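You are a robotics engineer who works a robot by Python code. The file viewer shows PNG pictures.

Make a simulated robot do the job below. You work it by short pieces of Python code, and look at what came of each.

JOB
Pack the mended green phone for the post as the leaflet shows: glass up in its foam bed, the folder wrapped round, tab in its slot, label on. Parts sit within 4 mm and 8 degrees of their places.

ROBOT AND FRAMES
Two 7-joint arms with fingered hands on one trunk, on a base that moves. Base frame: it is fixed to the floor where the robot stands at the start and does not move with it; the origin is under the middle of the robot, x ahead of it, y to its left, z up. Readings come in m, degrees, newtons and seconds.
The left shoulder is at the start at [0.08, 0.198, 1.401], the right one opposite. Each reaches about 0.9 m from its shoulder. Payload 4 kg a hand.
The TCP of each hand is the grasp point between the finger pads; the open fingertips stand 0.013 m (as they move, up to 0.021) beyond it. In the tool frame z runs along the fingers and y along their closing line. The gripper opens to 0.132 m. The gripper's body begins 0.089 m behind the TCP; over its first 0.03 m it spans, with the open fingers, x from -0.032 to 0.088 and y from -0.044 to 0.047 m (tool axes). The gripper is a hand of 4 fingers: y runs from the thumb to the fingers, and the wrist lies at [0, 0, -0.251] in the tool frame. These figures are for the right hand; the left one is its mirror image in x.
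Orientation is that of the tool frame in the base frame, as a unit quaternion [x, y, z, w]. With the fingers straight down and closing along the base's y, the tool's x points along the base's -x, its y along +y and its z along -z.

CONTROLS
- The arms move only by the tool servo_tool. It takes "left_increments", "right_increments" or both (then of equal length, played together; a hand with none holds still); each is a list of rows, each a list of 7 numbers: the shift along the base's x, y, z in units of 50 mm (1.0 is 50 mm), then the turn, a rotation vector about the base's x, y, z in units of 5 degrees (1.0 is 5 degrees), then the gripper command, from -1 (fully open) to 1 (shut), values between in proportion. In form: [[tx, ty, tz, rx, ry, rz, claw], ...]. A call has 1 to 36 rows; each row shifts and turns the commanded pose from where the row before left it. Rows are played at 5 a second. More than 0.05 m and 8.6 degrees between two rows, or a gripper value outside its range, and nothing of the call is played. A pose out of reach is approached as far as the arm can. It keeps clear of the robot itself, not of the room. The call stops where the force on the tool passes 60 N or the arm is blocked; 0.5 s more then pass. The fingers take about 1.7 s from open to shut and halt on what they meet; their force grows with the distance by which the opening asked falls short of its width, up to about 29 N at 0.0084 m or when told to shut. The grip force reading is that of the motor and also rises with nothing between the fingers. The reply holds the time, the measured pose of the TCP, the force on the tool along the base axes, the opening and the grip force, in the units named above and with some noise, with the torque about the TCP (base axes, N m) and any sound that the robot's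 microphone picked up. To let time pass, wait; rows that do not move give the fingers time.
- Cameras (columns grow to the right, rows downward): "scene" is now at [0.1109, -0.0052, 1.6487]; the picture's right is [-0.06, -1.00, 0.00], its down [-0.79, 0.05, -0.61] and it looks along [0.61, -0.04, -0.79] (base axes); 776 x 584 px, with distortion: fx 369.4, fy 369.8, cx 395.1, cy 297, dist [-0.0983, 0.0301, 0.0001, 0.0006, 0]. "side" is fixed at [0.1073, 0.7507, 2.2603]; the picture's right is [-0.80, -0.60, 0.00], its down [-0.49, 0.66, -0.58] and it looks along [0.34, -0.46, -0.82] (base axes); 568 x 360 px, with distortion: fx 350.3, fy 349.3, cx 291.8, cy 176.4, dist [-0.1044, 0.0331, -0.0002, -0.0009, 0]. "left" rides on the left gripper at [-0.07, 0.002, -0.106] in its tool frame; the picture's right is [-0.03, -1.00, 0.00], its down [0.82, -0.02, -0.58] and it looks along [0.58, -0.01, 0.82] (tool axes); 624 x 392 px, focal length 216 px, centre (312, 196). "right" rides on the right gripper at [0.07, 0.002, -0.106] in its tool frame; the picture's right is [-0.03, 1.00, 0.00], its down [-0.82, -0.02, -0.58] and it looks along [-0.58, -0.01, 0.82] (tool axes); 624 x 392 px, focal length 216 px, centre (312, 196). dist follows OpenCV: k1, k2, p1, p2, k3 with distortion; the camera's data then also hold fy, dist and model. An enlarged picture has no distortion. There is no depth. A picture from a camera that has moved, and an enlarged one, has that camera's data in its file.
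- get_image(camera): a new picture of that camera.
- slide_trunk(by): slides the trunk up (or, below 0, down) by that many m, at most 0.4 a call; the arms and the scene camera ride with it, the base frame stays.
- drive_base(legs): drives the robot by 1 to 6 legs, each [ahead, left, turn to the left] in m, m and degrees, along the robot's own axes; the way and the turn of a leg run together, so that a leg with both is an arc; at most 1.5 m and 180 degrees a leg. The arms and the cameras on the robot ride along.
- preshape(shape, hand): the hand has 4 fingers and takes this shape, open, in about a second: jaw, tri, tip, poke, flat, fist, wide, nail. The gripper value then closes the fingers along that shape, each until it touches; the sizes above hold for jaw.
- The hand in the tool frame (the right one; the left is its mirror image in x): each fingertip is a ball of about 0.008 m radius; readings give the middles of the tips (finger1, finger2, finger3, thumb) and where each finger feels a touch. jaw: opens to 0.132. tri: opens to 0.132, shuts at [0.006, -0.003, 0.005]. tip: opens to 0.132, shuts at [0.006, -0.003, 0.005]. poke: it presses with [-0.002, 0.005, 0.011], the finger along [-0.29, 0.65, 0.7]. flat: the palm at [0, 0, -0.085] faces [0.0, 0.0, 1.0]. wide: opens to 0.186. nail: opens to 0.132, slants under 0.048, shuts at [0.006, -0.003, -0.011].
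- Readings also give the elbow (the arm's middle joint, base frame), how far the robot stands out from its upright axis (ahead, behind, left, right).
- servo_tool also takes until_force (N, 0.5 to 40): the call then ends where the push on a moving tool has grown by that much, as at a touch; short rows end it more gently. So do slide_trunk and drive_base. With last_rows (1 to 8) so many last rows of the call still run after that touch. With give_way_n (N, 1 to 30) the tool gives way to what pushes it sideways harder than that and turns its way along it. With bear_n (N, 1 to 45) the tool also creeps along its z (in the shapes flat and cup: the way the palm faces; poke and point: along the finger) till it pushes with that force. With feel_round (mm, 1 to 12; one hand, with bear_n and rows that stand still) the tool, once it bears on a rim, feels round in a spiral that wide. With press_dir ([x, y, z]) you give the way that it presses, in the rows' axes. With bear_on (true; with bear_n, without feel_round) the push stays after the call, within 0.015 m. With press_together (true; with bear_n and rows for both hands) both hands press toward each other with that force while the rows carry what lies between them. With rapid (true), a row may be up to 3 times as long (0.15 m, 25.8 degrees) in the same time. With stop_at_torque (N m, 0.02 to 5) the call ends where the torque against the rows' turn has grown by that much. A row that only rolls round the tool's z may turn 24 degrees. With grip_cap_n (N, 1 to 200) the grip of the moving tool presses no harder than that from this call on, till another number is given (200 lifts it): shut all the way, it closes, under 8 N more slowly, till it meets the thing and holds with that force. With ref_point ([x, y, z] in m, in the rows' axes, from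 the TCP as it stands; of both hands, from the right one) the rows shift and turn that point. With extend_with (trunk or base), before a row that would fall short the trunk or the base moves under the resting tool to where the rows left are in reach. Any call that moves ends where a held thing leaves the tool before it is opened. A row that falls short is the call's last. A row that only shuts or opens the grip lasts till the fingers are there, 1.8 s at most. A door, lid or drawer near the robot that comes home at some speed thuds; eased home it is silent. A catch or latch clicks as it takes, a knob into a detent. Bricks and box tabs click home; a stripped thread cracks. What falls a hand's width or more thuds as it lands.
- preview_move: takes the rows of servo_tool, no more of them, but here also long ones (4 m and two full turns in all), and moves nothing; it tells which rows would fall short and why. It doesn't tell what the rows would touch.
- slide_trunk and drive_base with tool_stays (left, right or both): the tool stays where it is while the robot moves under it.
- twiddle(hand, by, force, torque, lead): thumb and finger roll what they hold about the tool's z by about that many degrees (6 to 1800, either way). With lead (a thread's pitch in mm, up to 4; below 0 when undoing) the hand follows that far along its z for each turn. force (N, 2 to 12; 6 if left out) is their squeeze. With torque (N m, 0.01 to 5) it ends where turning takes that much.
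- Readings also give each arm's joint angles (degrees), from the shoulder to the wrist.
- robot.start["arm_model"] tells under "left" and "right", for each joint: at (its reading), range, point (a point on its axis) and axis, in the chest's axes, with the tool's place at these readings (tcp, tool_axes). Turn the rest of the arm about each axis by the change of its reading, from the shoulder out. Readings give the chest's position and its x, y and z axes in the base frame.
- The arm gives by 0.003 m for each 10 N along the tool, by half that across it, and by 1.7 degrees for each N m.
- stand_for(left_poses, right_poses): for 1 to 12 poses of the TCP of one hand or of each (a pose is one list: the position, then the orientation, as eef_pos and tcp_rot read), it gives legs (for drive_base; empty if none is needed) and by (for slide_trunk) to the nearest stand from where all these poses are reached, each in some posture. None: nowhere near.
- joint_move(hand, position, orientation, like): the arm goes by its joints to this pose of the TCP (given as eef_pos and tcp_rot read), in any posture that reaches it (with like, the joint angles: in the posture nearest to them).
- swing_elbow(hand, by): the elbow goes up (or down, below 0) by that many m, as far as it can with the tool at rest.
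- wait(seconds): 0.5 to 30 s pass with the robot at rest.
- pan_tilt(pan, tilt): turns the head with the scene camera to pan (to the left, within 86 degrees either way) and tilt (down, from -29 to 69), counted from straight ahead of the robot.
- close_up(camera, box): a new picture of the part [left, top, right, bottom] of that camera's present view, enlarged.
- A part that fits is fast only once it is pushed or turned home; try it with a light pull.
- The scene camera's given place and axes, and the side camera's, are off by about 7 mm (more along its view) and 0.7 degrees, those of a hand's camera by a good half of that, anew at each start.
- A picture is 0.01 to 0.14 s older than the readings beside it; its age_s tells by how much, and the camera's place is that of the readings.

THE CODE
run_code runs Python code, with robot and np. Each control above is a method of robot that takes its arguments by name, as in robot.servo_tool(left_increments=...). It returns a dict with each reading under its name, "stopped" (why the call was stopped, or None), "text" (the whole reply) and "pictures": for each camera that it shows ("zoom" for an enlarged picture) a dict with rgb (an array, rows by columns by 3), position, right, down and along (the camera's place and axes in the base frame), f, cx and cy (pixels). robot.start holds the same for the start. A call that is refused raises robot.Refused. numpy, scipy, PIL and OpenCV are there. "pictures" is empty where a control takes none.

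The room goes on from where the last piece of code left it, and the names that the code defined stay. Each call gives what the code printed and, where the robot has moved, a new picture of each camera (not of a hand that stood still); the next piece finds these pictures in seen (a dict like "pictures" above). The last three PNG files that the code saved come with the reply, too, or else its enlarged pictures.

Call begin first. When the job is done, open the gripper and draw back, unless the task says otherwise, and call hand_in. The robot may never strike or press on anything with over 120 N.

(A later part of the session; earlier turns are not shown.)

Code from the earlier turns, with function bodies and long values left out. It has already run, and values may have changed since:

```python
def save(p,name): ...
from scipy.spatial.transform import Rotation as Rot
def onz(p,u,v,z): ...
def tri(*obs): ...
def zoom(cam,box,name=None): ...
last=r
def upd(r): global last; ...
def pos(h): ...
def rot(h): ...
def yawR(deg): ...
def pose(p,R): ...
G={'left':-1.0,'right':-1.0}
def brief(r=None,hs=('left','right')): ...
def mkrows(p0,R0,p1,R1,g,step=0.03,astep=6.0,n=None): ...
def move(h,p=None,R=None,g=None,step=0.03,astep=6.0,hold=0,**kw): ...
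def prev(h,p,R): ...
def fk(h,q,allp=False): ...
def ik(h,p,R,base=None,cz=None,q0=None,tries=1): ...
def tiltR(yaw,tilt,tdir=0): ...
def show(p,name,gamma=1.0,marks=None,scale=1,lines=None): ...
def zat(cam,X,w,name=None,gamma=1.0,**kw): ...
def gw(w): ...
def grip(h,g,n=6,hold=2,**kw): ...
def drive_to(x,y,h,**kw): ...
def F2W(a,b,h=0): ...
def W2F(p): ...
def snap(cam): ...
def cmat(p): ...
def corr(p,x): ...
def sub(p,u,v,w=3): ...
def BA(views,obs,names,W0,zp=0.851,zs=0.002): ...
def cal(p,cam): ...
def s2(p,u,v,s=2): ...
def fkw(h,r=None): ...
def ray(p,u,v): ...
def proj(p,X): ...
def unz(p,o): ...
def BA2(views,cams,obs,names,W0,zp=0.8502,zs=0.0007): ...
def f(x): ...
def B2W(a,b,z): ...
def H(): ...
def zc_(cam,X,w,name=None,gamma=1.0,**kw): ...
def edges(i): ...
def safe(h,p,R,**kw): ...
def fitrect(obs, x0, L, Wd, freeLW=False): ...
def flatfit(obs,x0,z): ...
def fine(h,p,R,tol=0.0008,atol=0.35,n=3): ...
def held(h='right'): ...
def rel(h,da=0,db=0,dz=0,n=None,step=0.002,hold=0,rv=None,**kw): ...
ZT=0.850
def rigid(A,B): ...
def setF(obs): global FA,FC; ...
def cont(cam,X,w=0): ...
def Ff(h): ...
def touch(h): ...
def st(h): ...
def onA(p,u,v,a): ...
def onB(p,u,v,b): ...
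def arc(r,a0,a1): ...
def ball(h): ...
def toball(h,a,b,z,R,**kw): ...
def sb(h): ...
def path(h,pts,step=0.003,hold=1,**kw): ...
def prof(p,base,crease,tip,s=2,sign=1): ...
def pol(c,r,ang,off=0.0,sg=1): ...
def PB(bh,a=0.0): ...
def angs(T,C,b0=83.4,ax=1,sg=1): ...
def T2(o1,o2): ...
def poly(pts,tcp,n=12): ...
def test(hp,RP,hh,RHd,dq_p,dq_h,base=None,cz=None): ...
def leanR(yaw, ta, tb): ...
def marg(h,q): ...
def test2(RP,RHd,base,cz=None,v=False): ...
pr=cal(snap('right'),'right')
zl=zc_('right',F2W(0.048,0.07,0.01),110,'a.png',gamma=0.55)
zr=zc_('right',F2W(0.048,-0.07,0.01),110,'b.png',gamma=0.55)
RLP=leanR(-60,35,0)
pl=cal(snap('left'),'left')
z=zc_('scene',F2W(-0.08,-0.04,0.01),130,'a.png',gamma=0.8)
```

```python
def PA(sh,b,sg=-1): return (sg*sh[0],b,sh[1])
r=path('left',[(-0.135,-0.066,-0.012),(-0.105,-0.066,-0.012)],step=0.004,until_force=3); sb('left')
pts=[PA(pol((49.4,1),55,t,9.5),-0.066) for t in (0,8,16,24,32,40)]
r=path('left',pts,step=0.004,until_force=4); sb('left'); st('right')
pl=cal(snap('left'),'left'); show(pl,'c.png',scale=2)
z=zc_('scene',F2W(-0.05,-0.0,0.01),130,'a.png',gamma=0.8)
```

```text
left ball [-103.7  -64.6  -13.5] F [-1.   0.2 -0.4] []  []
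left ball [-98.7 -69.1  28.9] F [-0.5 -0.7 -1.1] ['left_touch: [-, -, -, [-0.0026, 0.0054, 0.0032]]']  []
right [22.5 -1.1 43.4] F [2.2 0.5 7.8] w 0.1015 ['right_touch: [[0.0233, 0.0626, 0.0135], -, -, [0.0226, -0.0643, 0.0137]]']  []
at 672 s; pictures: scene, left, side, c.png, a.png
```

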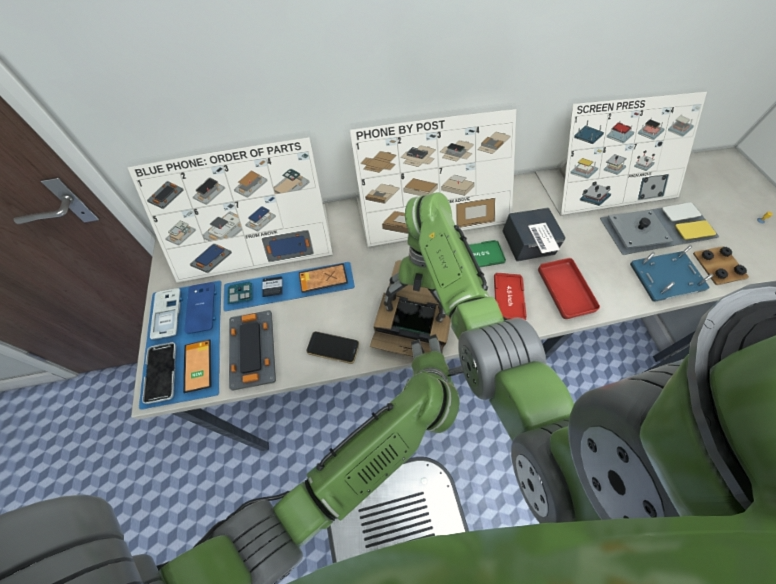

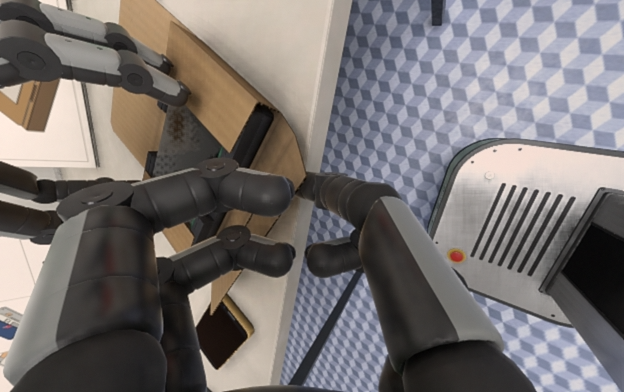

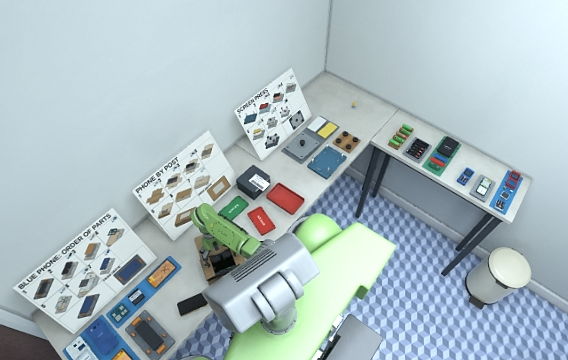

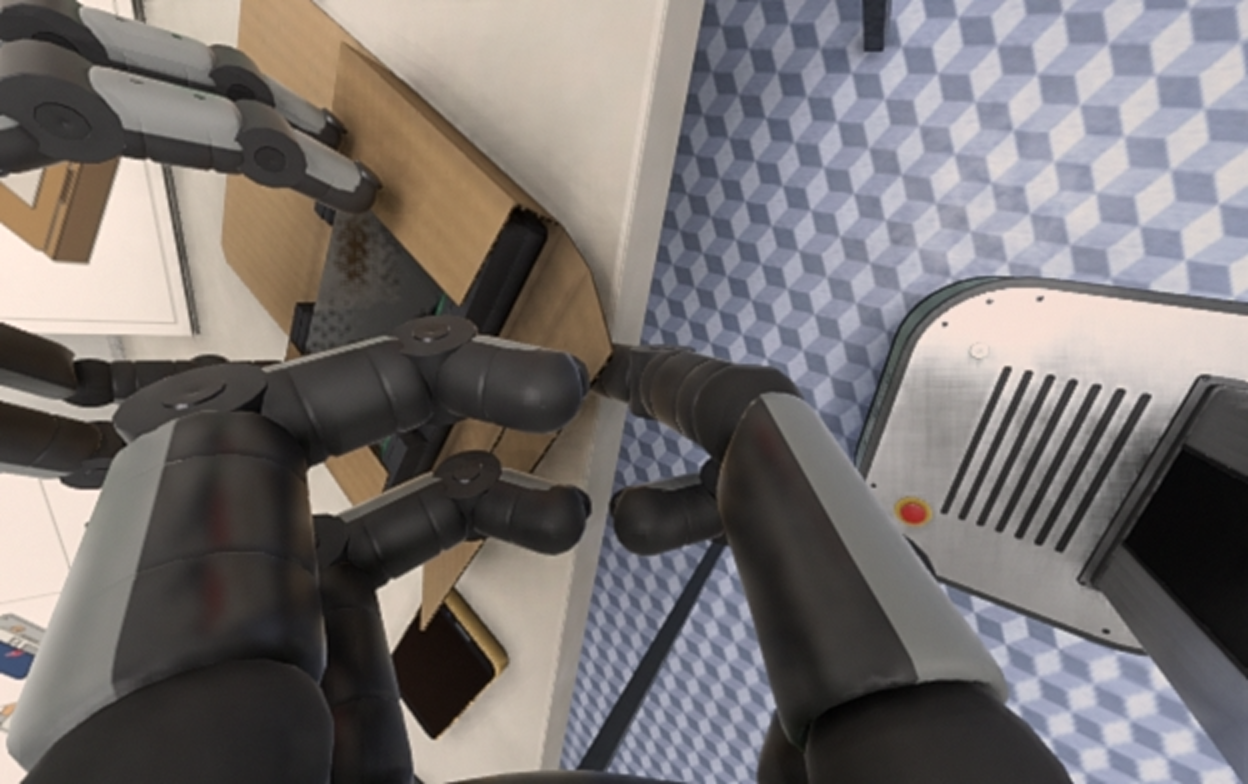

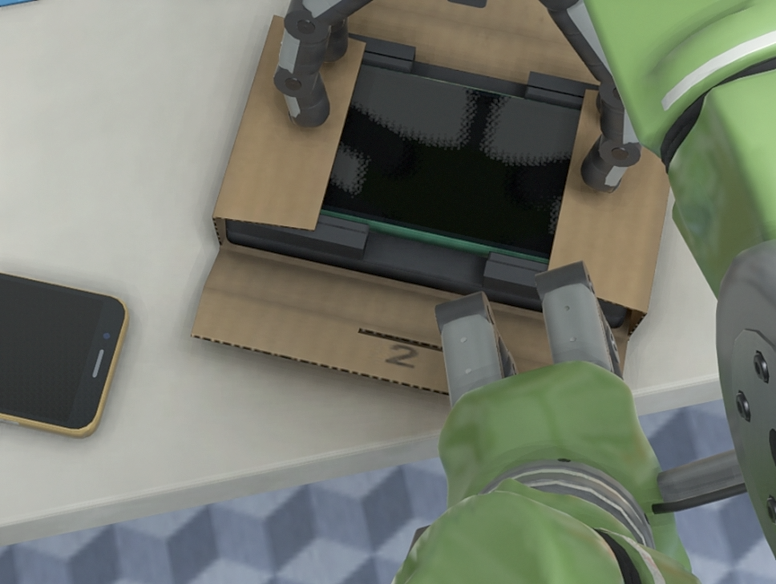

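```python
pts=[PA(pol((49.4,1),53,t,9.5),b) for t,b in ((48,-.064),(56,-.061),(64,-.058),(72,-.055),(80,-.052),(88,-.05),(96,-.05))]
r=path('left',pts,step=0.004,until_force=4); sb('left'); st('right')
pl=cal(snap('left'),'left'); show(pl,'c.png',scale=2)
z=zc_('scene',F2W(-0.03,-0.0,0.01),130,'a.png',gamma=0.8)
z2=zc_('right',F2W(-0.05,0.0,0.04),260,'b.png',gamma=0.8)
```

```text
left ball [-53.4 -48.6  55. ] F [ 0.2  0.3 -0.1] ['left_touch: [-, -, -, [-0.0002, 0.0014, 0.015]]']  []
right [20.1 -1.  43.1] F [-0.7  0.3  7.4] w 0.1015 ['right_touch: [[0.023, 0.063, 0.0125], -, -, [0.0224, -0.0651, 0.0134]]']  []
at 677 s; pictures: scene, left, side, c.png, a.png, b.png
```

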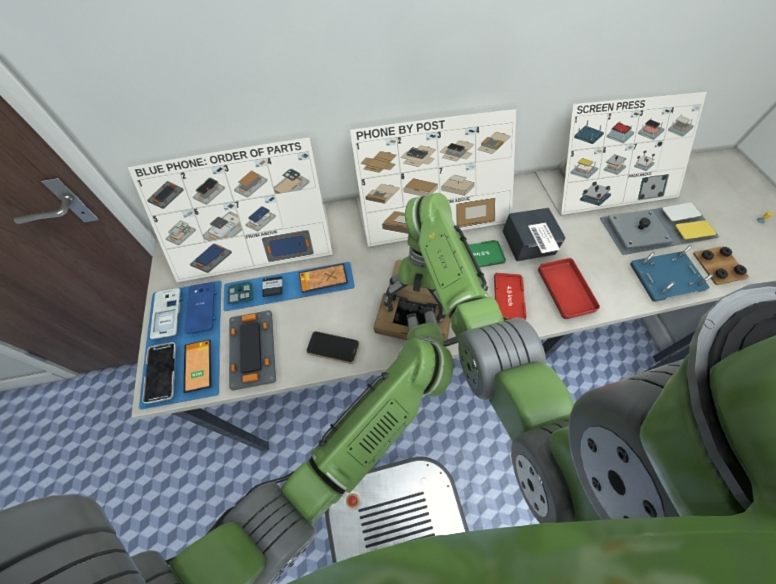

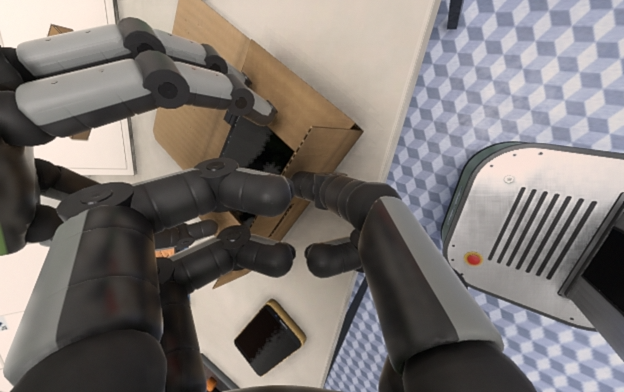

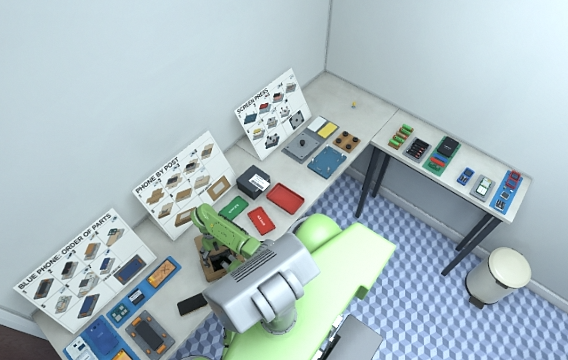

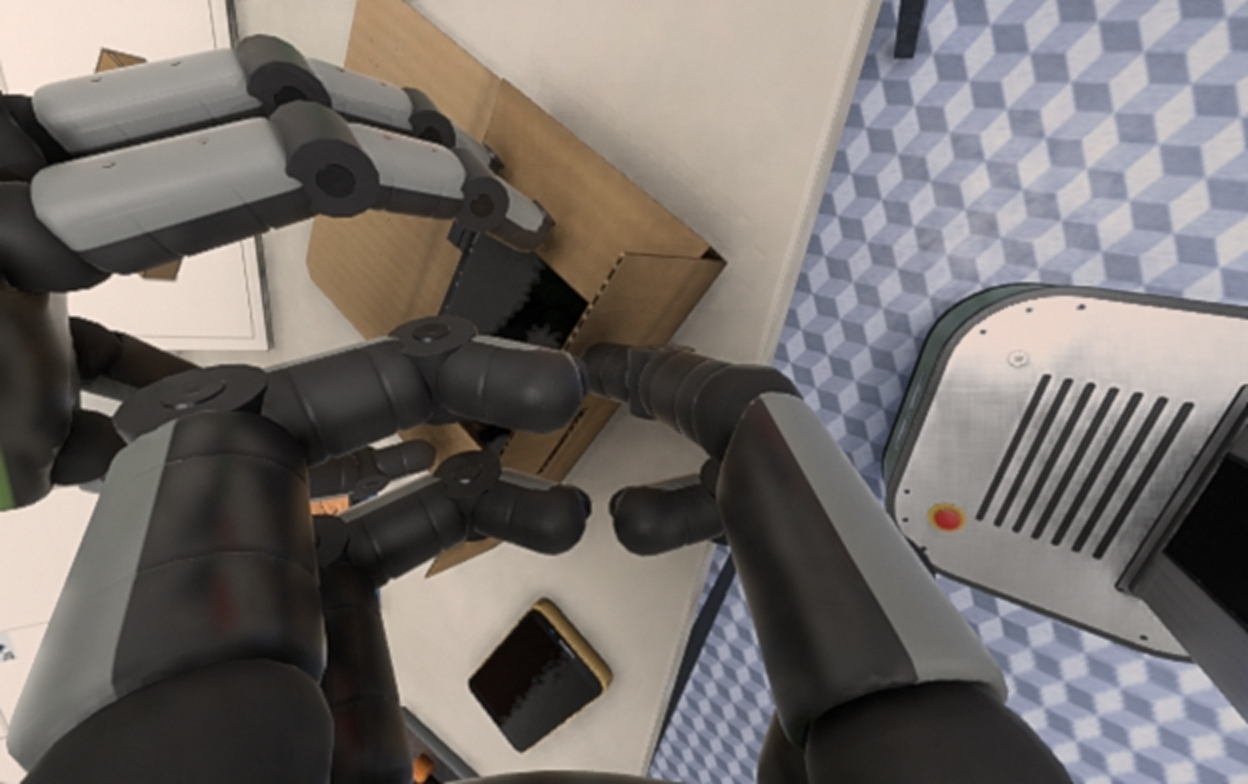

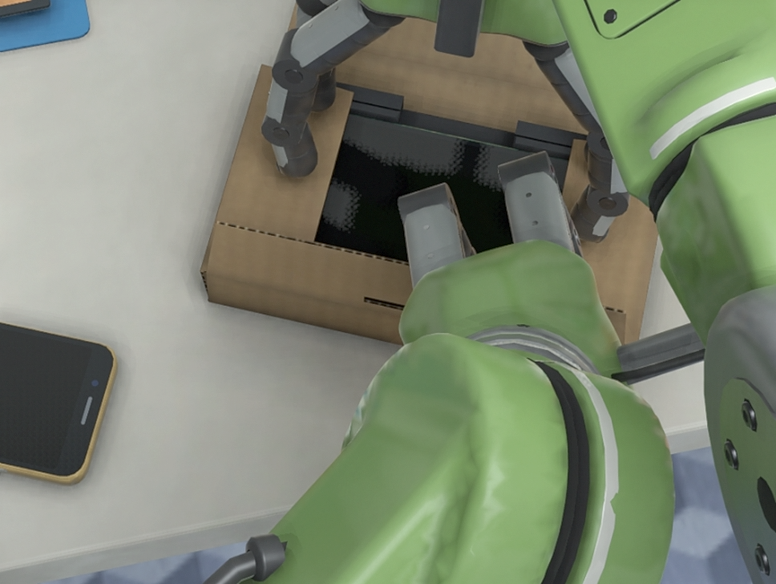

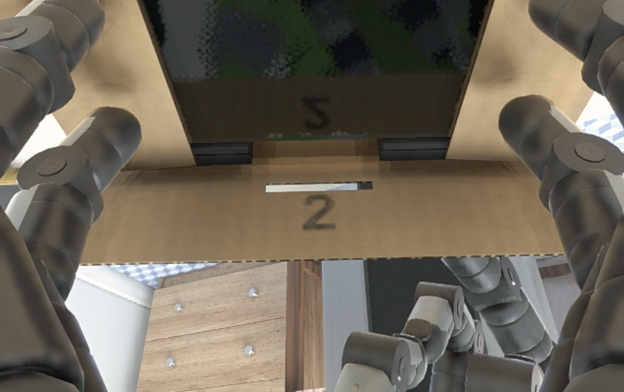

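```python
T=onB(pl,624/2,254/2,-0.079)*1000; C=onB(pl,725/2,262/2,-0.0832)*1000; angs(T,C,49.4,0,-1)
pts=[PA(pol((52,27.5),28,t),-0.045) for t in (100,110,120,130,140,150)]
r=path('left',pts,step=0.003,until_force=4); sb('left'); st('right')
pl=cal(snap('left'),'left'); show(pl,'c.png',scale=2)
z=zc_('scene',F2W(-0.03,0.03,0.01),130,'a.png',gamma=0.8)
z2=zc_('right',F2W(-0.05,0.0,0.04),260,'b.png',gamma=0.8)
```

```text
tip [-43.1 -79.   65.5] crease [-49.5 -83.2   9.3] wall 89 flap 96 bend 7
left ball [-26.4 -45.3  41.4] F [-0.5  0.4  2.3] ['left_touch: [-, -, -, [-0.0024, 0.0012, 0.0146]]']  []
right [20.2 -1.4 43. ] F [0.5 1.6 7.9] w 0.1015 ['right_touch: [[0.0234, 0.063, 0.0138], -, -, [0.023, -0.0646, 0.0137]]']  []
at 680 s; pictures: scene, left, side, c.png, a.png, b.png
```

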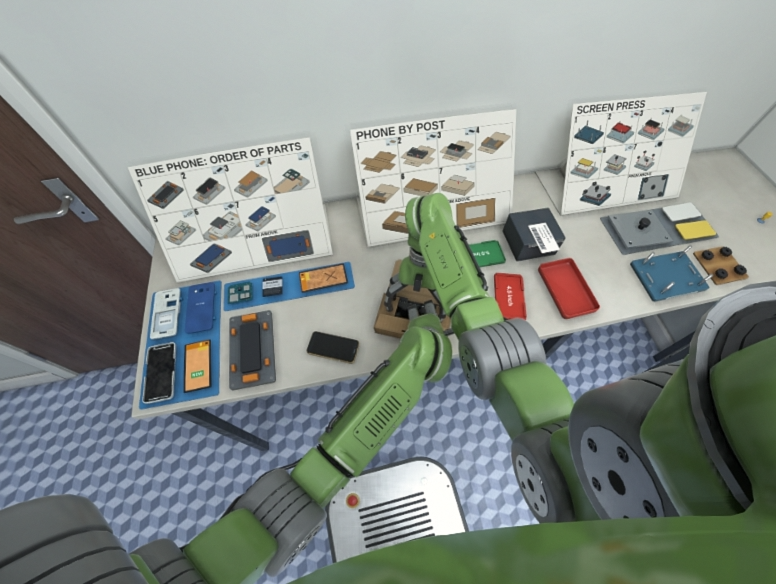

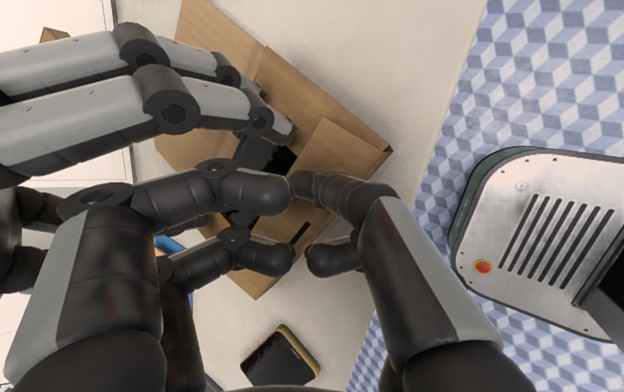

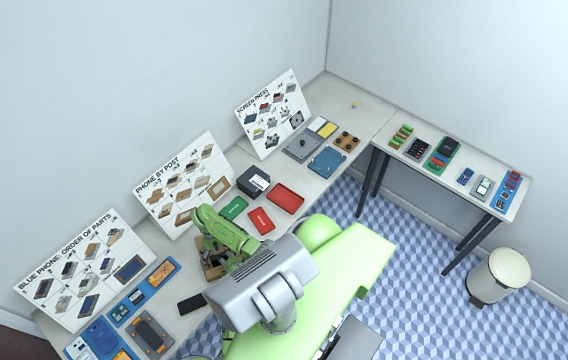

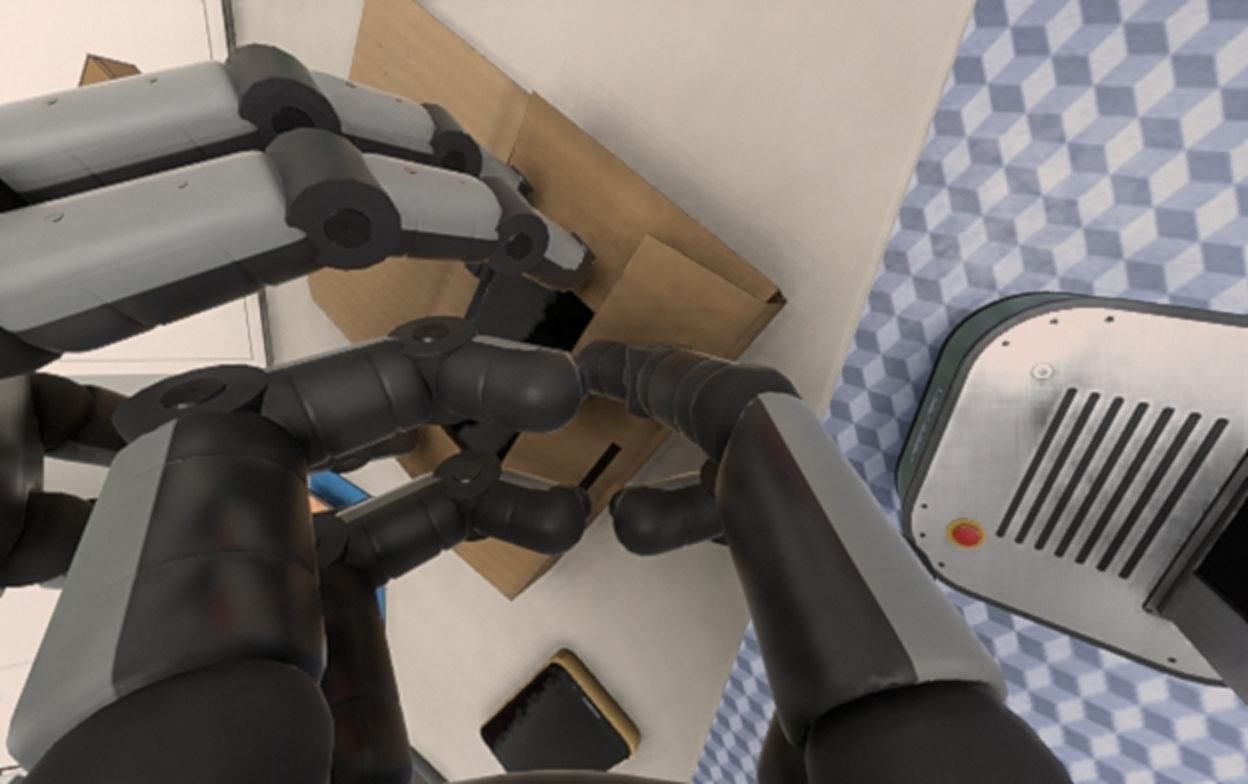

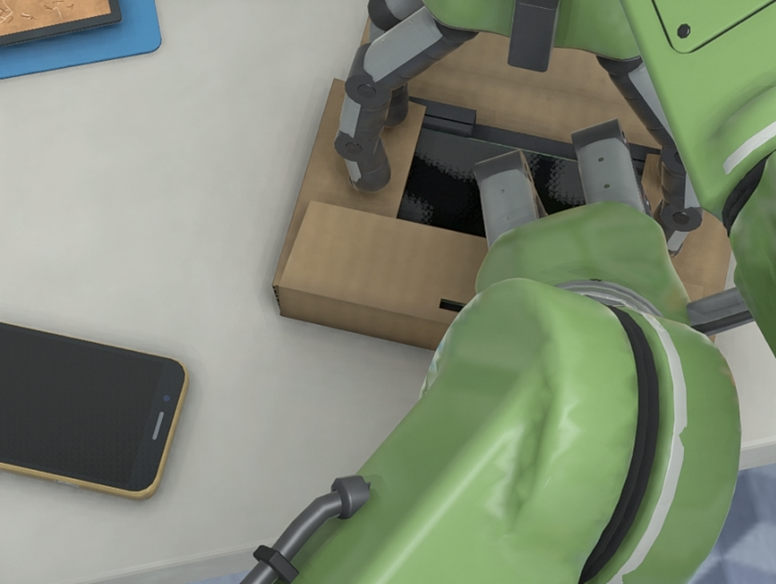

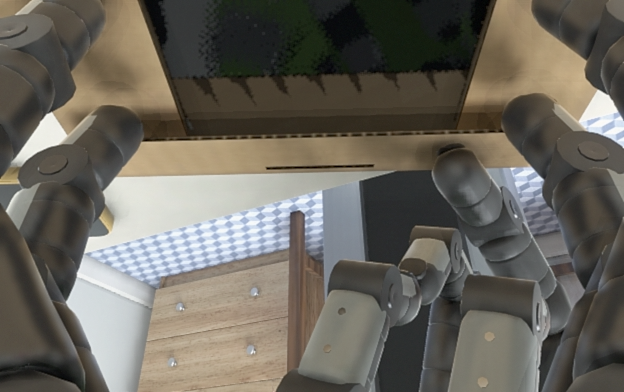

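```python
r=path('left',[(-0.028,-0.045,0.0385)],step=0.001,until_force=2.5); sb('left')
r=path('left',[(-0.045,-0.045,0.0375)],step=0.002,until_force=4); sb('left')
r=path('left',[(-0.053,-0.045,0.0355)],step=0.0015,until_force=3); sb('left'); st('right')
pl=cal(snap('left'),'left'); show(pl,'c.png',scale=2)
z=zc_('scene',F2W(-0.04,0.07,0.02),70,'a.png',gamma=0.8)
```

```text
left ball [-28.8 -43.3  37.7] F [ 0.4 -0.7  1.9] ['left_touch: [-, -, -, [-0.0018, -0.0004, 0.0159]]']  []
left ball [-44.7 -46.5  39.6] F [-0.2  0.7  3.3] ['left_touch: [-, -, -, [-0.0014, 0.0012, 0.0157]]']  []
left ball [-52.3 -45.8  39.3] F [-0.2  0.7  4.5] ['left_touch: [-, -, -, [-0.0008, -0.0011, 0.0165]]'] stopped in row 8 (left hand): the force on the tool changed  []
right [20.2 -1.4 43. ] F [-0.7  0.9  8.7] w 0.1015 ['right_touch: [[0.0231, 0.0635, 0.0132], -, -, [0.0232, -0.0655, 0.0134]]'] stopped in row 8 (left hand): the force on the tool changed by as much as was asked; the commanded pose now lies on the row's line, as far along as the tool got []
at 686 s; pictures: scene, left, side, c.png, a.png
```

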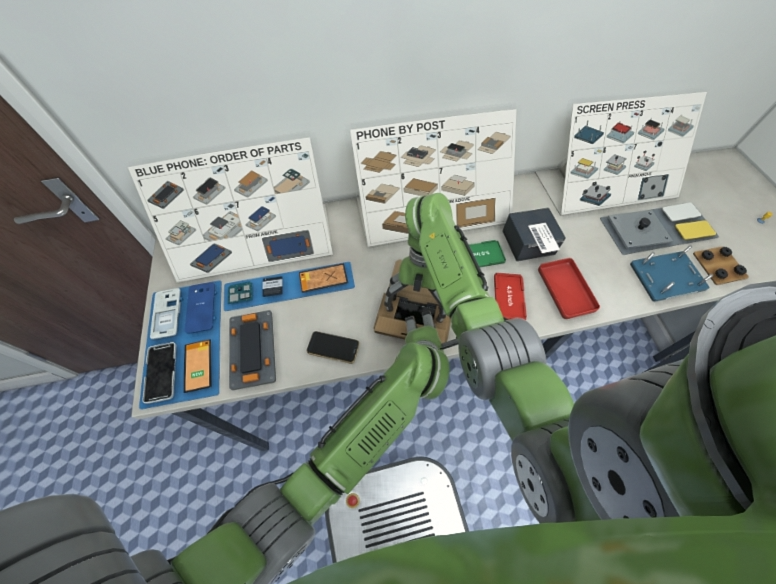

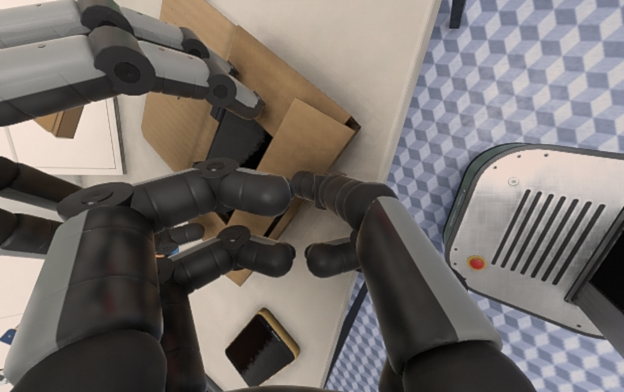

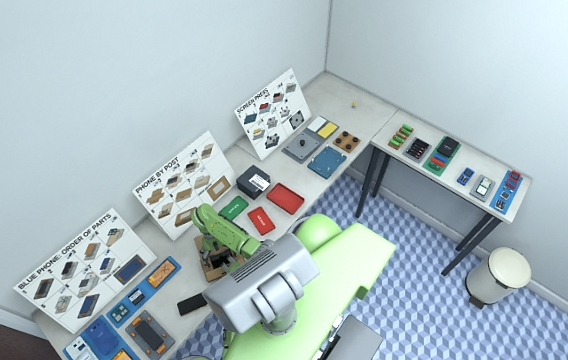

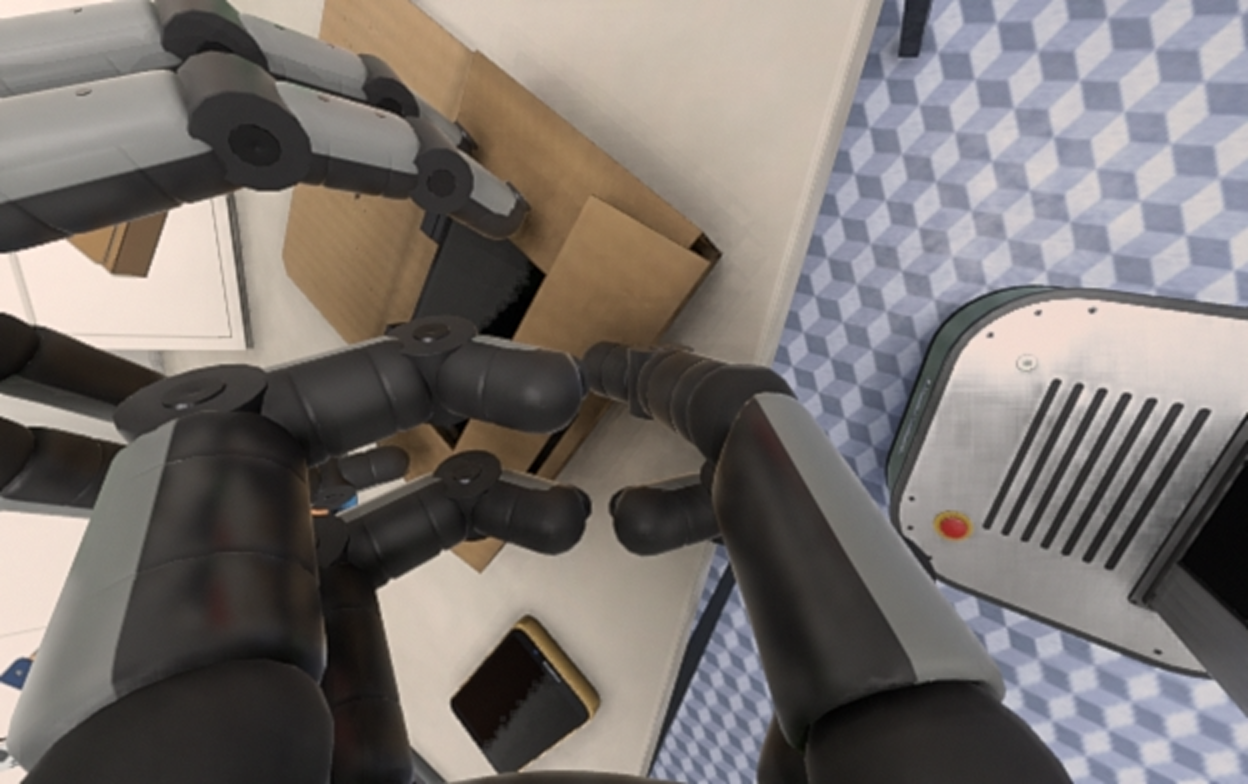

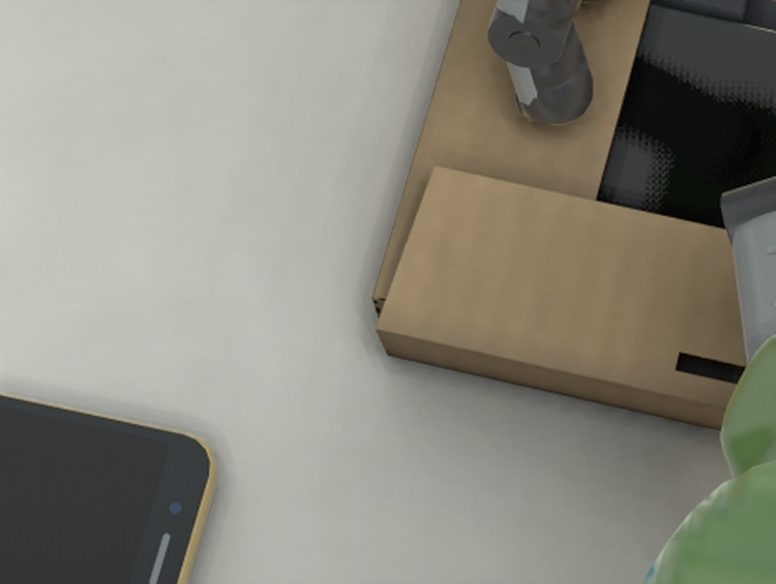

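```python
r=path('left',[(-0.058,-0.045,0.043),(-0.078,-0.040,0.040),(-0.082,-0.030,0.023)],step=0.003,hold=2); sb('left')
z=zc_('scene',F2W(-0.04,0.07,0.02),70,'a.png',gamma=0.8)
r=path('left',[(-0.062,-0.030,0.023)],step=0.003,until_force=4); sb('left')
r=path('left',[(-0.054,-0.030,0.023)],step=0.001,until_force=3); sb('left'); st('right')
z2=zc_('scene',F2W(-0.04,0.07,0.02),70,'b.png',gamma=0.8)
pl=cal(snap('left'),'left'); show(pl,'c.png',scale=2)
```

```text
left ball [-83.2 -29.   21.7] F [-0.3 -0.6  0.4] []  []
left ball [-59.8 -30.   24.1] F [-1.1  0.2 -0.3] ['left_touch: [-, -, -, [-0.0026, 0.0056, 0.0098]]']  []
left ball [-56.4 -29.8  24.6] F [-1.6 -0.2  0.7] ['left_touch: [-, -, -, [-0.0022, 0.0043, 0.0096]]'] stopped in row 7 (left hand): the force on the tool changed  []
right [20.4 -1.1 43. ] F [-0.1  0.6  8.5] w 0.1016 ['right_touch: [[0.023, 0.064, 0.0132], -, -, [0.0225, -0.0648, 0.0128]]'] stopped in row 7 (left hand): the force on the tool changed by as much as was asked; the commanded pose now lies on the row's line, as far along as the tool got []
at 694 s; pictures: scene, left, side, a.png, b.png, c.png
```

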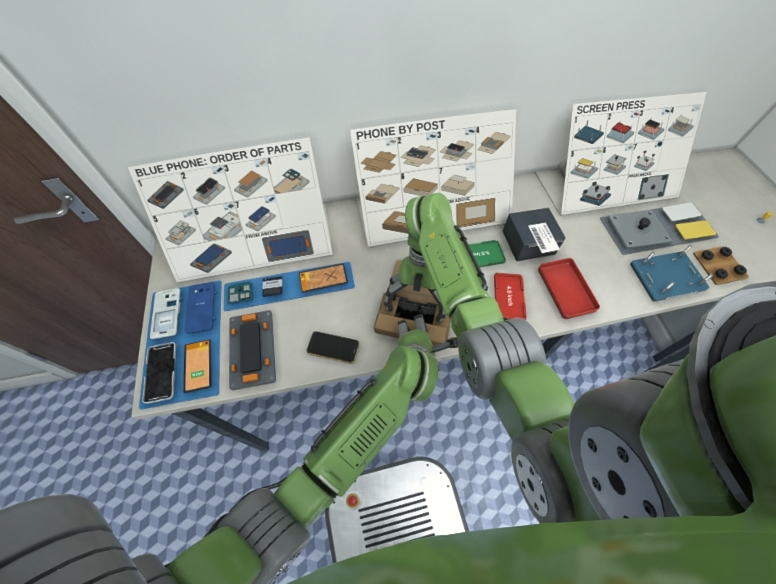

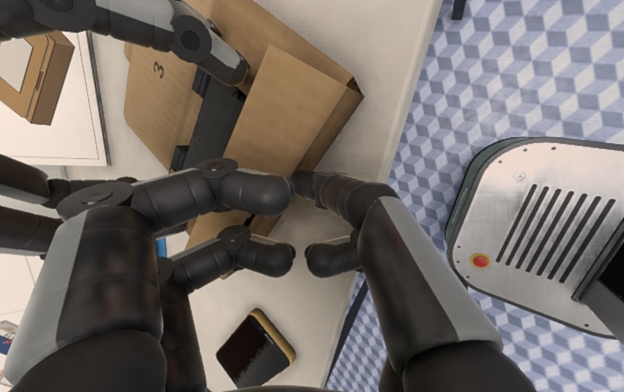

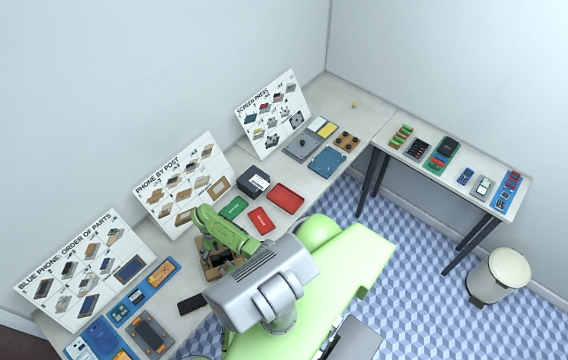

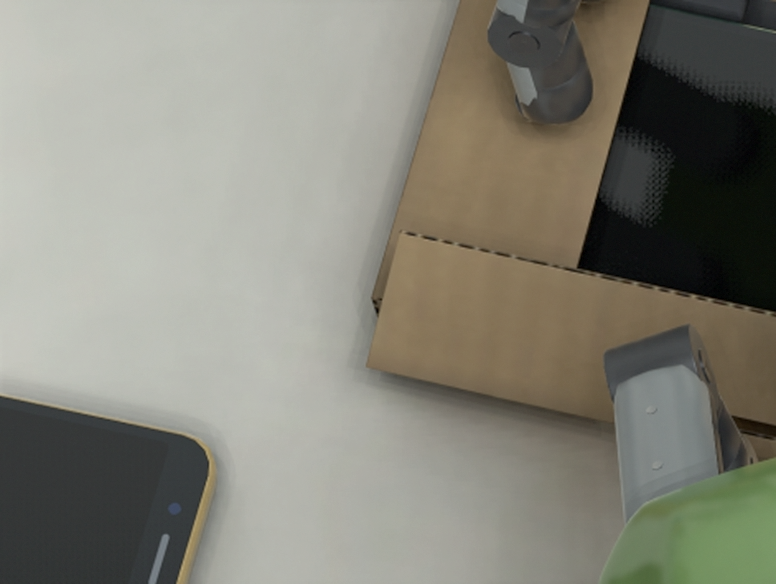

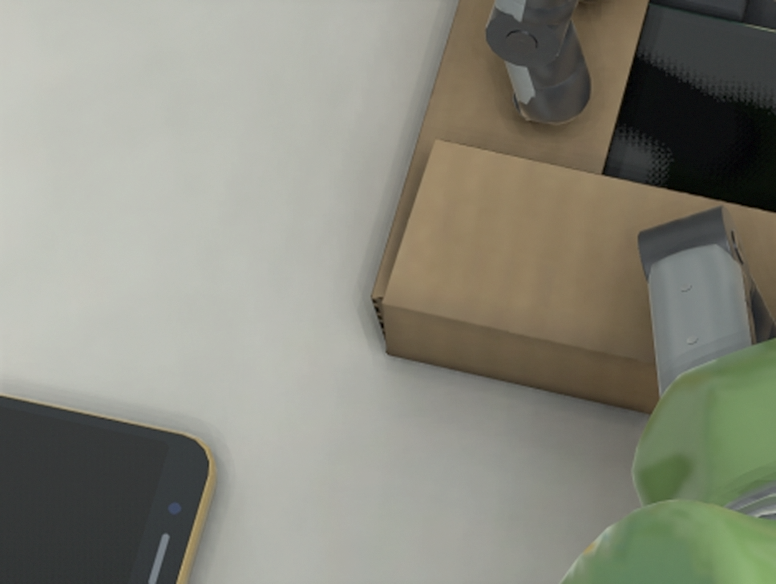

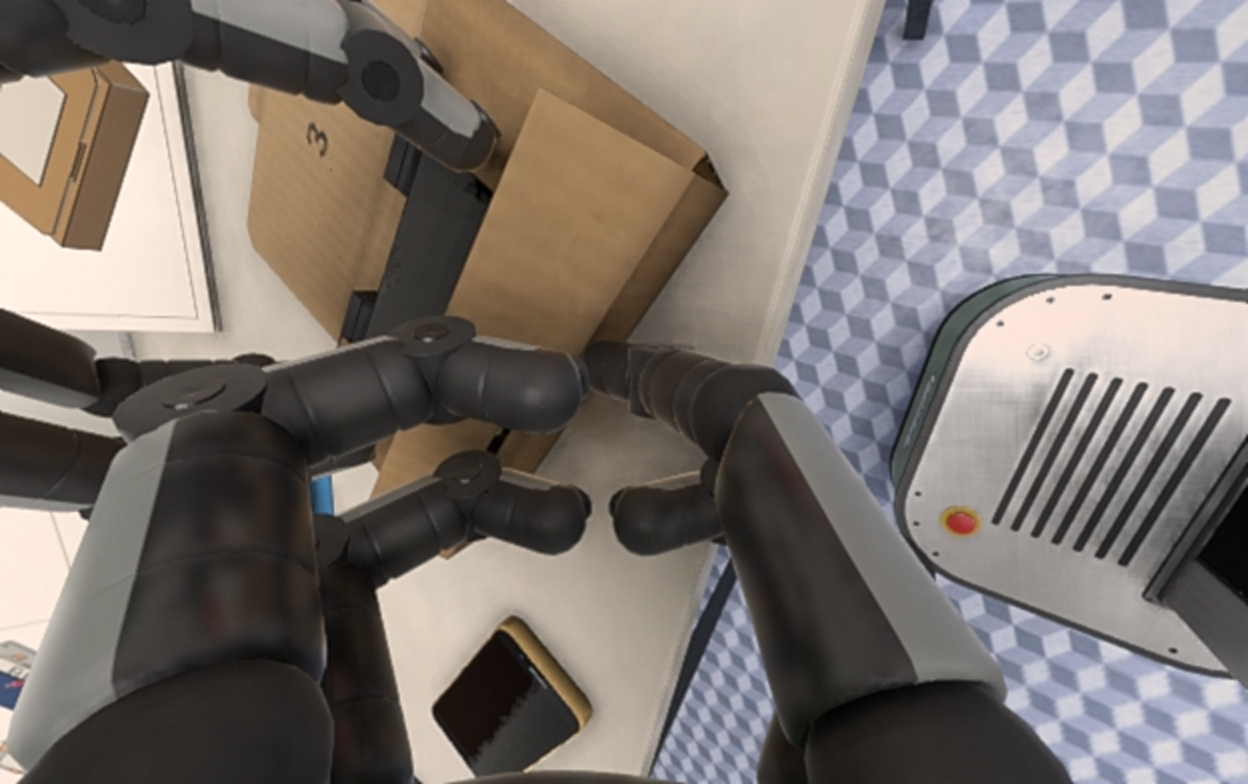

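```python
r=rel('left',0.001,0,0,step=0.0005,hold=6); sb('left')
r=path('left',[(-0.085,-0.030,0.026),(-0.11,-0.02,0.06)],step=0.005); sb('left')
r=upd(robot.servo_tool(right_increments=[[0]*6+[G['right']]]*8,bear_n=14,bear_on=True,press_dir=[0,0,-1])); st('right')
toball('left',-0.14,0.08,0.12,leanR(-40,25,0))
toball('left',-0.10,0.17,0.14,leanR(30,5,-5))
toball('left',-0.02,0.19,0.13,leanR(100,0,-10))
toball('left',0.08,0.16,0.10,leanR(160,0,-15))
RPL=leanR(180,0,-15)
toball('left',0.125,0.108,0.045,RPL,hold=1); sb('left'); st('right')
print(last['left_joint angles'])
pl=cal(snap('left'),'left'); show(pl,'c.png',scale=2,lines=[[F2W(a,b,0.001) for a,b in [(0.0494,0.0834),(0.162,0.0832),(0.1702,0.0753),(0.1702,-0.0753)]]])
z=zc_('scene',F2W(0.02,0.02,0.02),170,'a.png',gamma=0.8)
```

```text
left ball [-54.9 -30.4  21.4] F [-2.8 -1.  -0.2] ['left_touch: [-, -, -, [-0.0013, 0.002, 0.0125]]']  []
left ball [-109.9  -19.3   62. ] F [ 0.7 -0.2  0.6] []  []
right [21.  -1.1 43.2] F [-2.9 -0.2 15.1] w 0.1015 ['right_touch: [[0.0227, 0.0642, 0.0131], -, -, [0.0235, -0.0657, 0.0132]]']  []
NOT MOVED: left hand would fall short: row 1, 2, 3 (row 1: joint 5 at its end (1 is at the shoulder); short by 0.016 m and 4.0 degrees; the last pose is in reach with the trunk moved by -0.15 m; with extend_with the robot looks for a place from which the rows are in reach)
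Traceback (most recent call last):
  File "code140", line 9, in <module>
    toball('left',0.125,0.108,0.045,RPL,hold=1); sb('left'); st('right')
    ~~~~~~^^^^^^^^^^^^^^^^^^^^^^^^^^^^^^^^^^^^^
  File "code79", line 4, in toball
    def toball(h,a,b,z,R,**kw): return safe(h,F2W(a,b,z)-R.apply(BALL[h]),R,**kw)
                                       ~~~~^^^^^^^^^^^^^^^^^^^^^^^^^^^^^^^^^^^^^^
  File "code45", line 5, in safe
    print('NOT MOVED:',t.split('\n')[0]); raise RuntimeError('reach')
                                          ^^^^^^^^^^^^^^^^^^^^^^^^^^^
RuntimeError: reach
at 713 s; pictures: scene, left, side
```

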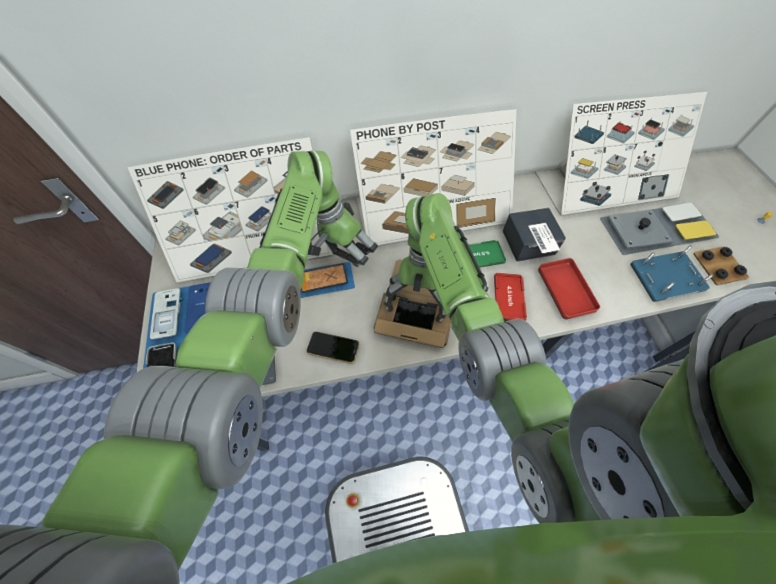

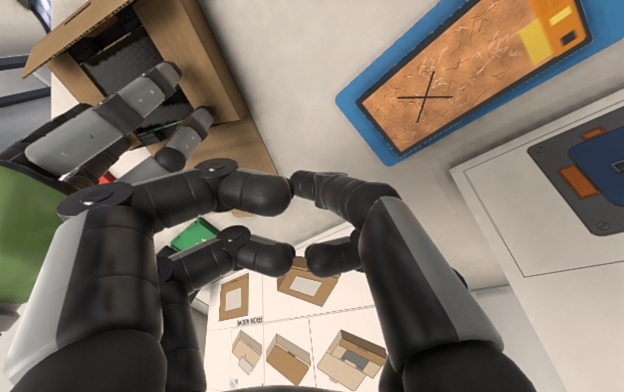

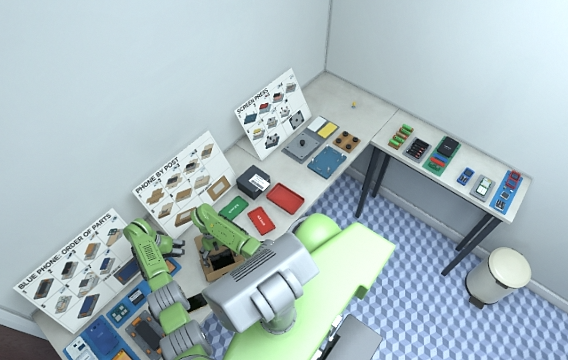

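```python
print(last['left_joint angles'], ball('left'))
for la,lb in [(0,-15),(10,-15),(15,-15),(20,-15),(10,-10),(20,-10)]:
    R_=leanR(180,la,lb)
    for P in [(0.125,0.108,0.045),(0.125,0.095,0.011)]:
        print(la,lb,prev('left',F2W(*P),R_)[:110], ik('left',F2W(*P),R_)[:2])
```

```text
[-18.2, 53.7, 1.1, 31.7, 159.9, 108.1, 25.5] [0.0793 0.1585 0.1001]
0 -15 left hand would fall short: row 1, 2, 3 (row 1: joint 5 at its end (1 is at the shoulder); short by 0.017 m an (np.float64(0.2664), array([-27.,  60., -12.,  29., 163.,  80.,  66.]))
0 -15 left hand would fall short: row 1, 2, 3 (row 1: joint 5 at its end (1 is at the shoulder); short by 0.026 m an (np.float64(0.3453), array([-30.,  58., -12.,  28., 163.,  71.,  73.]))
10 -15 left hand would fall short: row 1, 2, 3 (row 1: joint 5 at its end (1 is at the shoulder); short by 0.011 m an (np.float64(0.1838), array([-27.,  56., -12.,  37., 163.,  81.,  66.]))
10 -15 left hand would fall short: row 1, 2, 3 (row 1: joint 5 at its end (1 is at the shoulder); short by 0.021 m an (np.float64(0.2538), array([-30.,  55., -12.,  32., 163.,  70.,  74.]))
15 -15 left hand would fall short: row 1, 2, 3 (row 1: joint 5 at its end (1 is at the shoulder); short by 0.009 m an (np.float64(0.1662), array([-27.,  52., -12.,  44., 163.,  81.,  66.]))
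15 -15 left hand would fall short: row 1, 2, 3 (row 1: joint 5 at its end (1 is at the shoulder); short by 0.02 m and (np.float64(0.2257), array([-30.,  52., -12.,  37., 163.,  70.,  74.]))
20 -15 left hand would fall short: row 2, 3, 4 (row 2: joint 5 at its end (1 is at the shoulder); short by 0.024 m an (np.float64(0.1629), array([-27.,  47., -12.,  51., 163.,  80.,  67.]))
20 -15 left hand would fall short: row 1, 2, 3, 4 (row 1: joint 5 at its end (1 is at the shoulder); short by 0.008 m (np.float64(0.2109), array([-30.,  48., -12.,  43., 163.,  69.,  75.]))
10 -10 left hand would fall short: row 2, 3 (row 2: joint 5 at its end (1 is at the shoulder); short by 0.031 m and 7 (np.float64(0.1097), array([-27.,  57., -12.,  34., 163.,  78.,  67.]))
10 -10 left hand would fall short: row 1, 2, 3 (row 1: joint 5 at its end (1 is at the shoulder); short by 0.015 m an (np.float64(0.185), array([-30.,  56., -12.,  29., 163.,  68.,  74.]))
20 -10 left hand would fall short: row 2, 3, 4 (row 2: joint 5 at its end (1 is at the shoulder); short by 0.012 m an (np.float64(0.0832), array([-27.,  47., -12.,  51., 163.,  79.,  67.]))
20 -10 left hand would fall short: row 2, 3, 4 (row 2: joint 5 at its end (1 is at the shoulder); short by 0.03 m and (np.float64(0.1311), array([-30.,  49., -12.,  41., 163.,  68.,  74.]))
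at 713 s; pictures: scene, side
```

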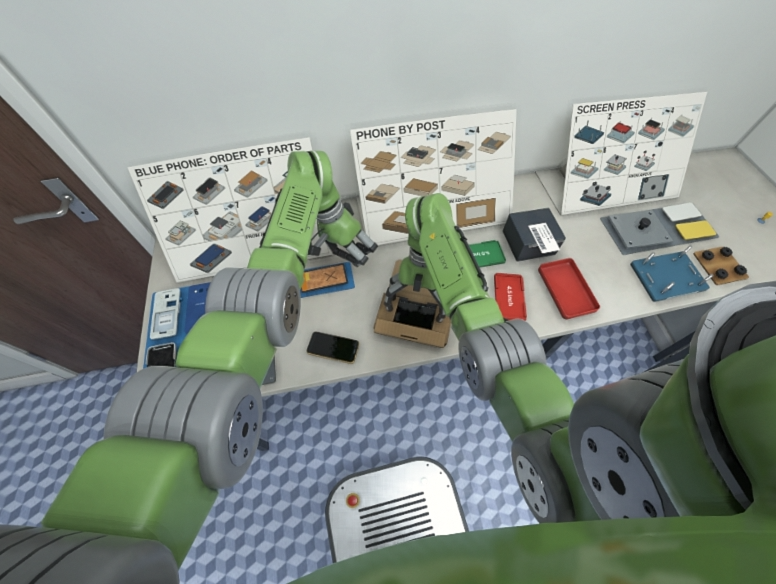

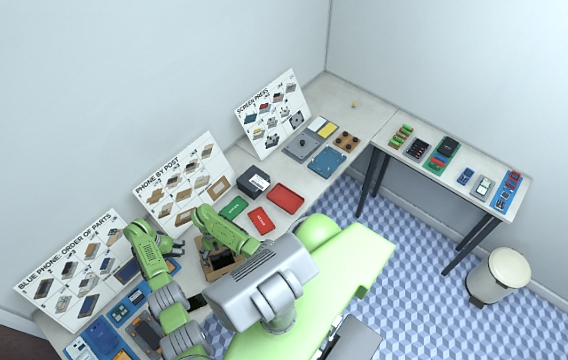

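```python
poses={'Llid':('left',F2W(0.125,0.095,0.011),leanR(180,0,-15),[-30,50,10,40,150,90,70]),
'Llid2':('left',F2W(0.10,0.085,0.07),leanR(180,0,-15),[-30,50,10,40,150,90,70]),
'Rhold':('right',F2W(0.02,0,0.043),leanR(180,-15,0),last['right_joint angles']),
'Rpinch':('right',F2W(0.06,-0.055,0.11),leanR(90,0,20),[0,0,40,60,135,137,-20]),
'Ltab':('left',F2W(0.07,0.0,0.125),leanR(90,0,-15),[-35,20,30,50,134,128,-37]),
'Lfront':('left',F2W(-0.057,0.045,0.024),leanR(-50,35,0),[-60,-20,30,80,140,77,-130]),
'Rclose':('right',F2W(0.0,-0.02,0.045),leanR(90,-10,10),[0,0,40,60,135,137,-20])}
for base in [(0.187,0.642,0),(0.24,0.642,0),(0.225,0.752,-32.6),(0.22,0.68,-15)]:
  for cz in (1.42,1.36,1.30):
    o=[]
    for k,(h,p,R_,q0) in poses.items():
        e,q,pts=ik(h,p,R_,q0=q0,cz=cz,base=base); o.append(f'{k}:{e:.2f}/{marg(h,q):.0f}')
    print(base,cz,' '.join(o))
```

```text
(0.187, 0.642, 0) 1.42 Llid:0.35/1 Llid2:0.11/1 Rhold:0.00/22 Rpinch:0.00/11 Ltab:0.00/5 Lfront:0.00/13 Rclose:0.00/18
(0.187, 0.642, 0) 1.36 Llid:0.21/1 Llid2:0.00/1 Rhold:0.00/26 Rpinch:0.00/20 Ltab:0.00/12 Lfront:0.00/16 Rclose:0.00/19
(0.187, 0.642, 0) 1.3 Llid:0.10/1 Llid2:0.00/9 Rhold:0.00/17 Rpinch:0.00/10 Ltab:0.00/19 Lfront:0.00/18 Rclose:0.00/9
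(0.24, 0.642, 0) 1.42 Llid:0.17/1 Llid2:0.00/3 Rhold:0.00/24 Rpinch:0.00/13 Ltab:0.00/10 Lfront:0.00/18 Rclose:0.00/20
(0.24, 0.642, 0) 1.36 Llid:0.03/1 Llid2:0.00/10 Rhold:0.00/21 Rpinch:0.00/16 Ltab:0.00/18 Lfront:0.00/21 Rclose:0.00/17
(0.24, 0.642, 0) 1.3 Llid:0.00/6 Llid2:0.00/16 Rhold:0.00/4 Rpinch:0.00/7 Ltab:0.00/19 Lfront:0.00/24 Rclose:0.00/7
(0.225, 0.752, -32.6) 1.42 Llid:0.04/1 Llid2:0.00/7 Rhold:0.00/17 Rpinch:0.00/6 Ltab:0.00/13 Lfront:0.00/30 Rclose:0.00/15
(0.225, 0.752, -32.6) 1.36 Llid:0.00/5 Llid2:0.00/14 Rhold:0.00/18 Rpinch:0.00/13 Ltab:0.00/21 Lfront:0.00/32 Rclose:0.00/23
(0.225, 0.752, -32.6) 1.3 Llid:0.00/12 Llid2:0.00/21 Rhold:0.00/14 Rpinch:0.00/18 Ltab:0.00/15 Lfront:0.00/32 Rclose:0.00/15
(0.22, 0.68, -15) 1.42 Llid:0.11/1 Llid2:0.00/5 Rhold:0.00/21 Rpinch:0.00/10 Ltab:0.00/12 Lfront:0.00/22 Rclose:0.00/18
(0.22, 0.68, -15) 1.36 Llid:0.00/2 Llid2:0.00/12 Rhold:0.00/27 Rpinch:0.00/19 Ltab:0.00/20 Lfront:0.00/25 Rclose:0.00/20
(0.22, 0.68, -15) 1.3 Llid:0.00/9 Llid2:0.00/18 Rhold:0.00/19 Rpinch:0.00/11 Ltab:0.00/17 Lfront:0.00/29 Rclose:0.00/10
at 713 s; pictures: none, as the robot has not moved
```

```python
r=rel('right',0,0,0.014,step=0.002,hold=1); st('right')
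safe('left',F2W(0.04,0.16,0.13),leanR(160,5,-10))
r=upd(robot.slide_trunk(by=-0.08,tool_stays='both')); print(r['stopped']); st('right'); sb('left')
bx,by,bh=last['robot x, y, heading']; print(bx,by,bh,last['chest position'])
d=np.array([0.217-bx,0.722-by]); dh=-27.7-bh
Rm=Rot.from_euler('z',-bh,degrees=True).apply([d[0],d[1],0])
r=upd(robot.drive_base(legs=[[float(Rm[0]),float(Rm[1]),0.0],[0.0,0.0,float(dh)]],tool_stays='both')); print(r['stopped']); st('right'); sb('left')
print(last['robot x, y, heading'],last['chest position'])
r=upd(robot.pan_tilt(pan=0,tilt=60))
```

```text
right [19.7 -2.2 51. ] F [-0.8 -0.6  0. ] w 0.1035 []  []
None
right [20.6 -1.5 51.9] F [ 0.3 -0.1  0.5] w 0.1042 []  []
left ball [ 39.  160.1 125.9] F [ 0.3  0.4 -0.2] []  []
0.187 0.6423 -0.0 [0.191, 0.6421, 1.3765]
None
right [20.4 -0.8 53. ] F [-0.7 -0.   0.2] w 0.1042 []  []
left ball [ 39.1 160.4 125.9] F [-0.6  0.6  0. ] []  []
[0.2152, 0.7219, -27.8] [0.2211, 0.7208, 1.3757]
at 726 s; pictures: scene, right, left, side
```

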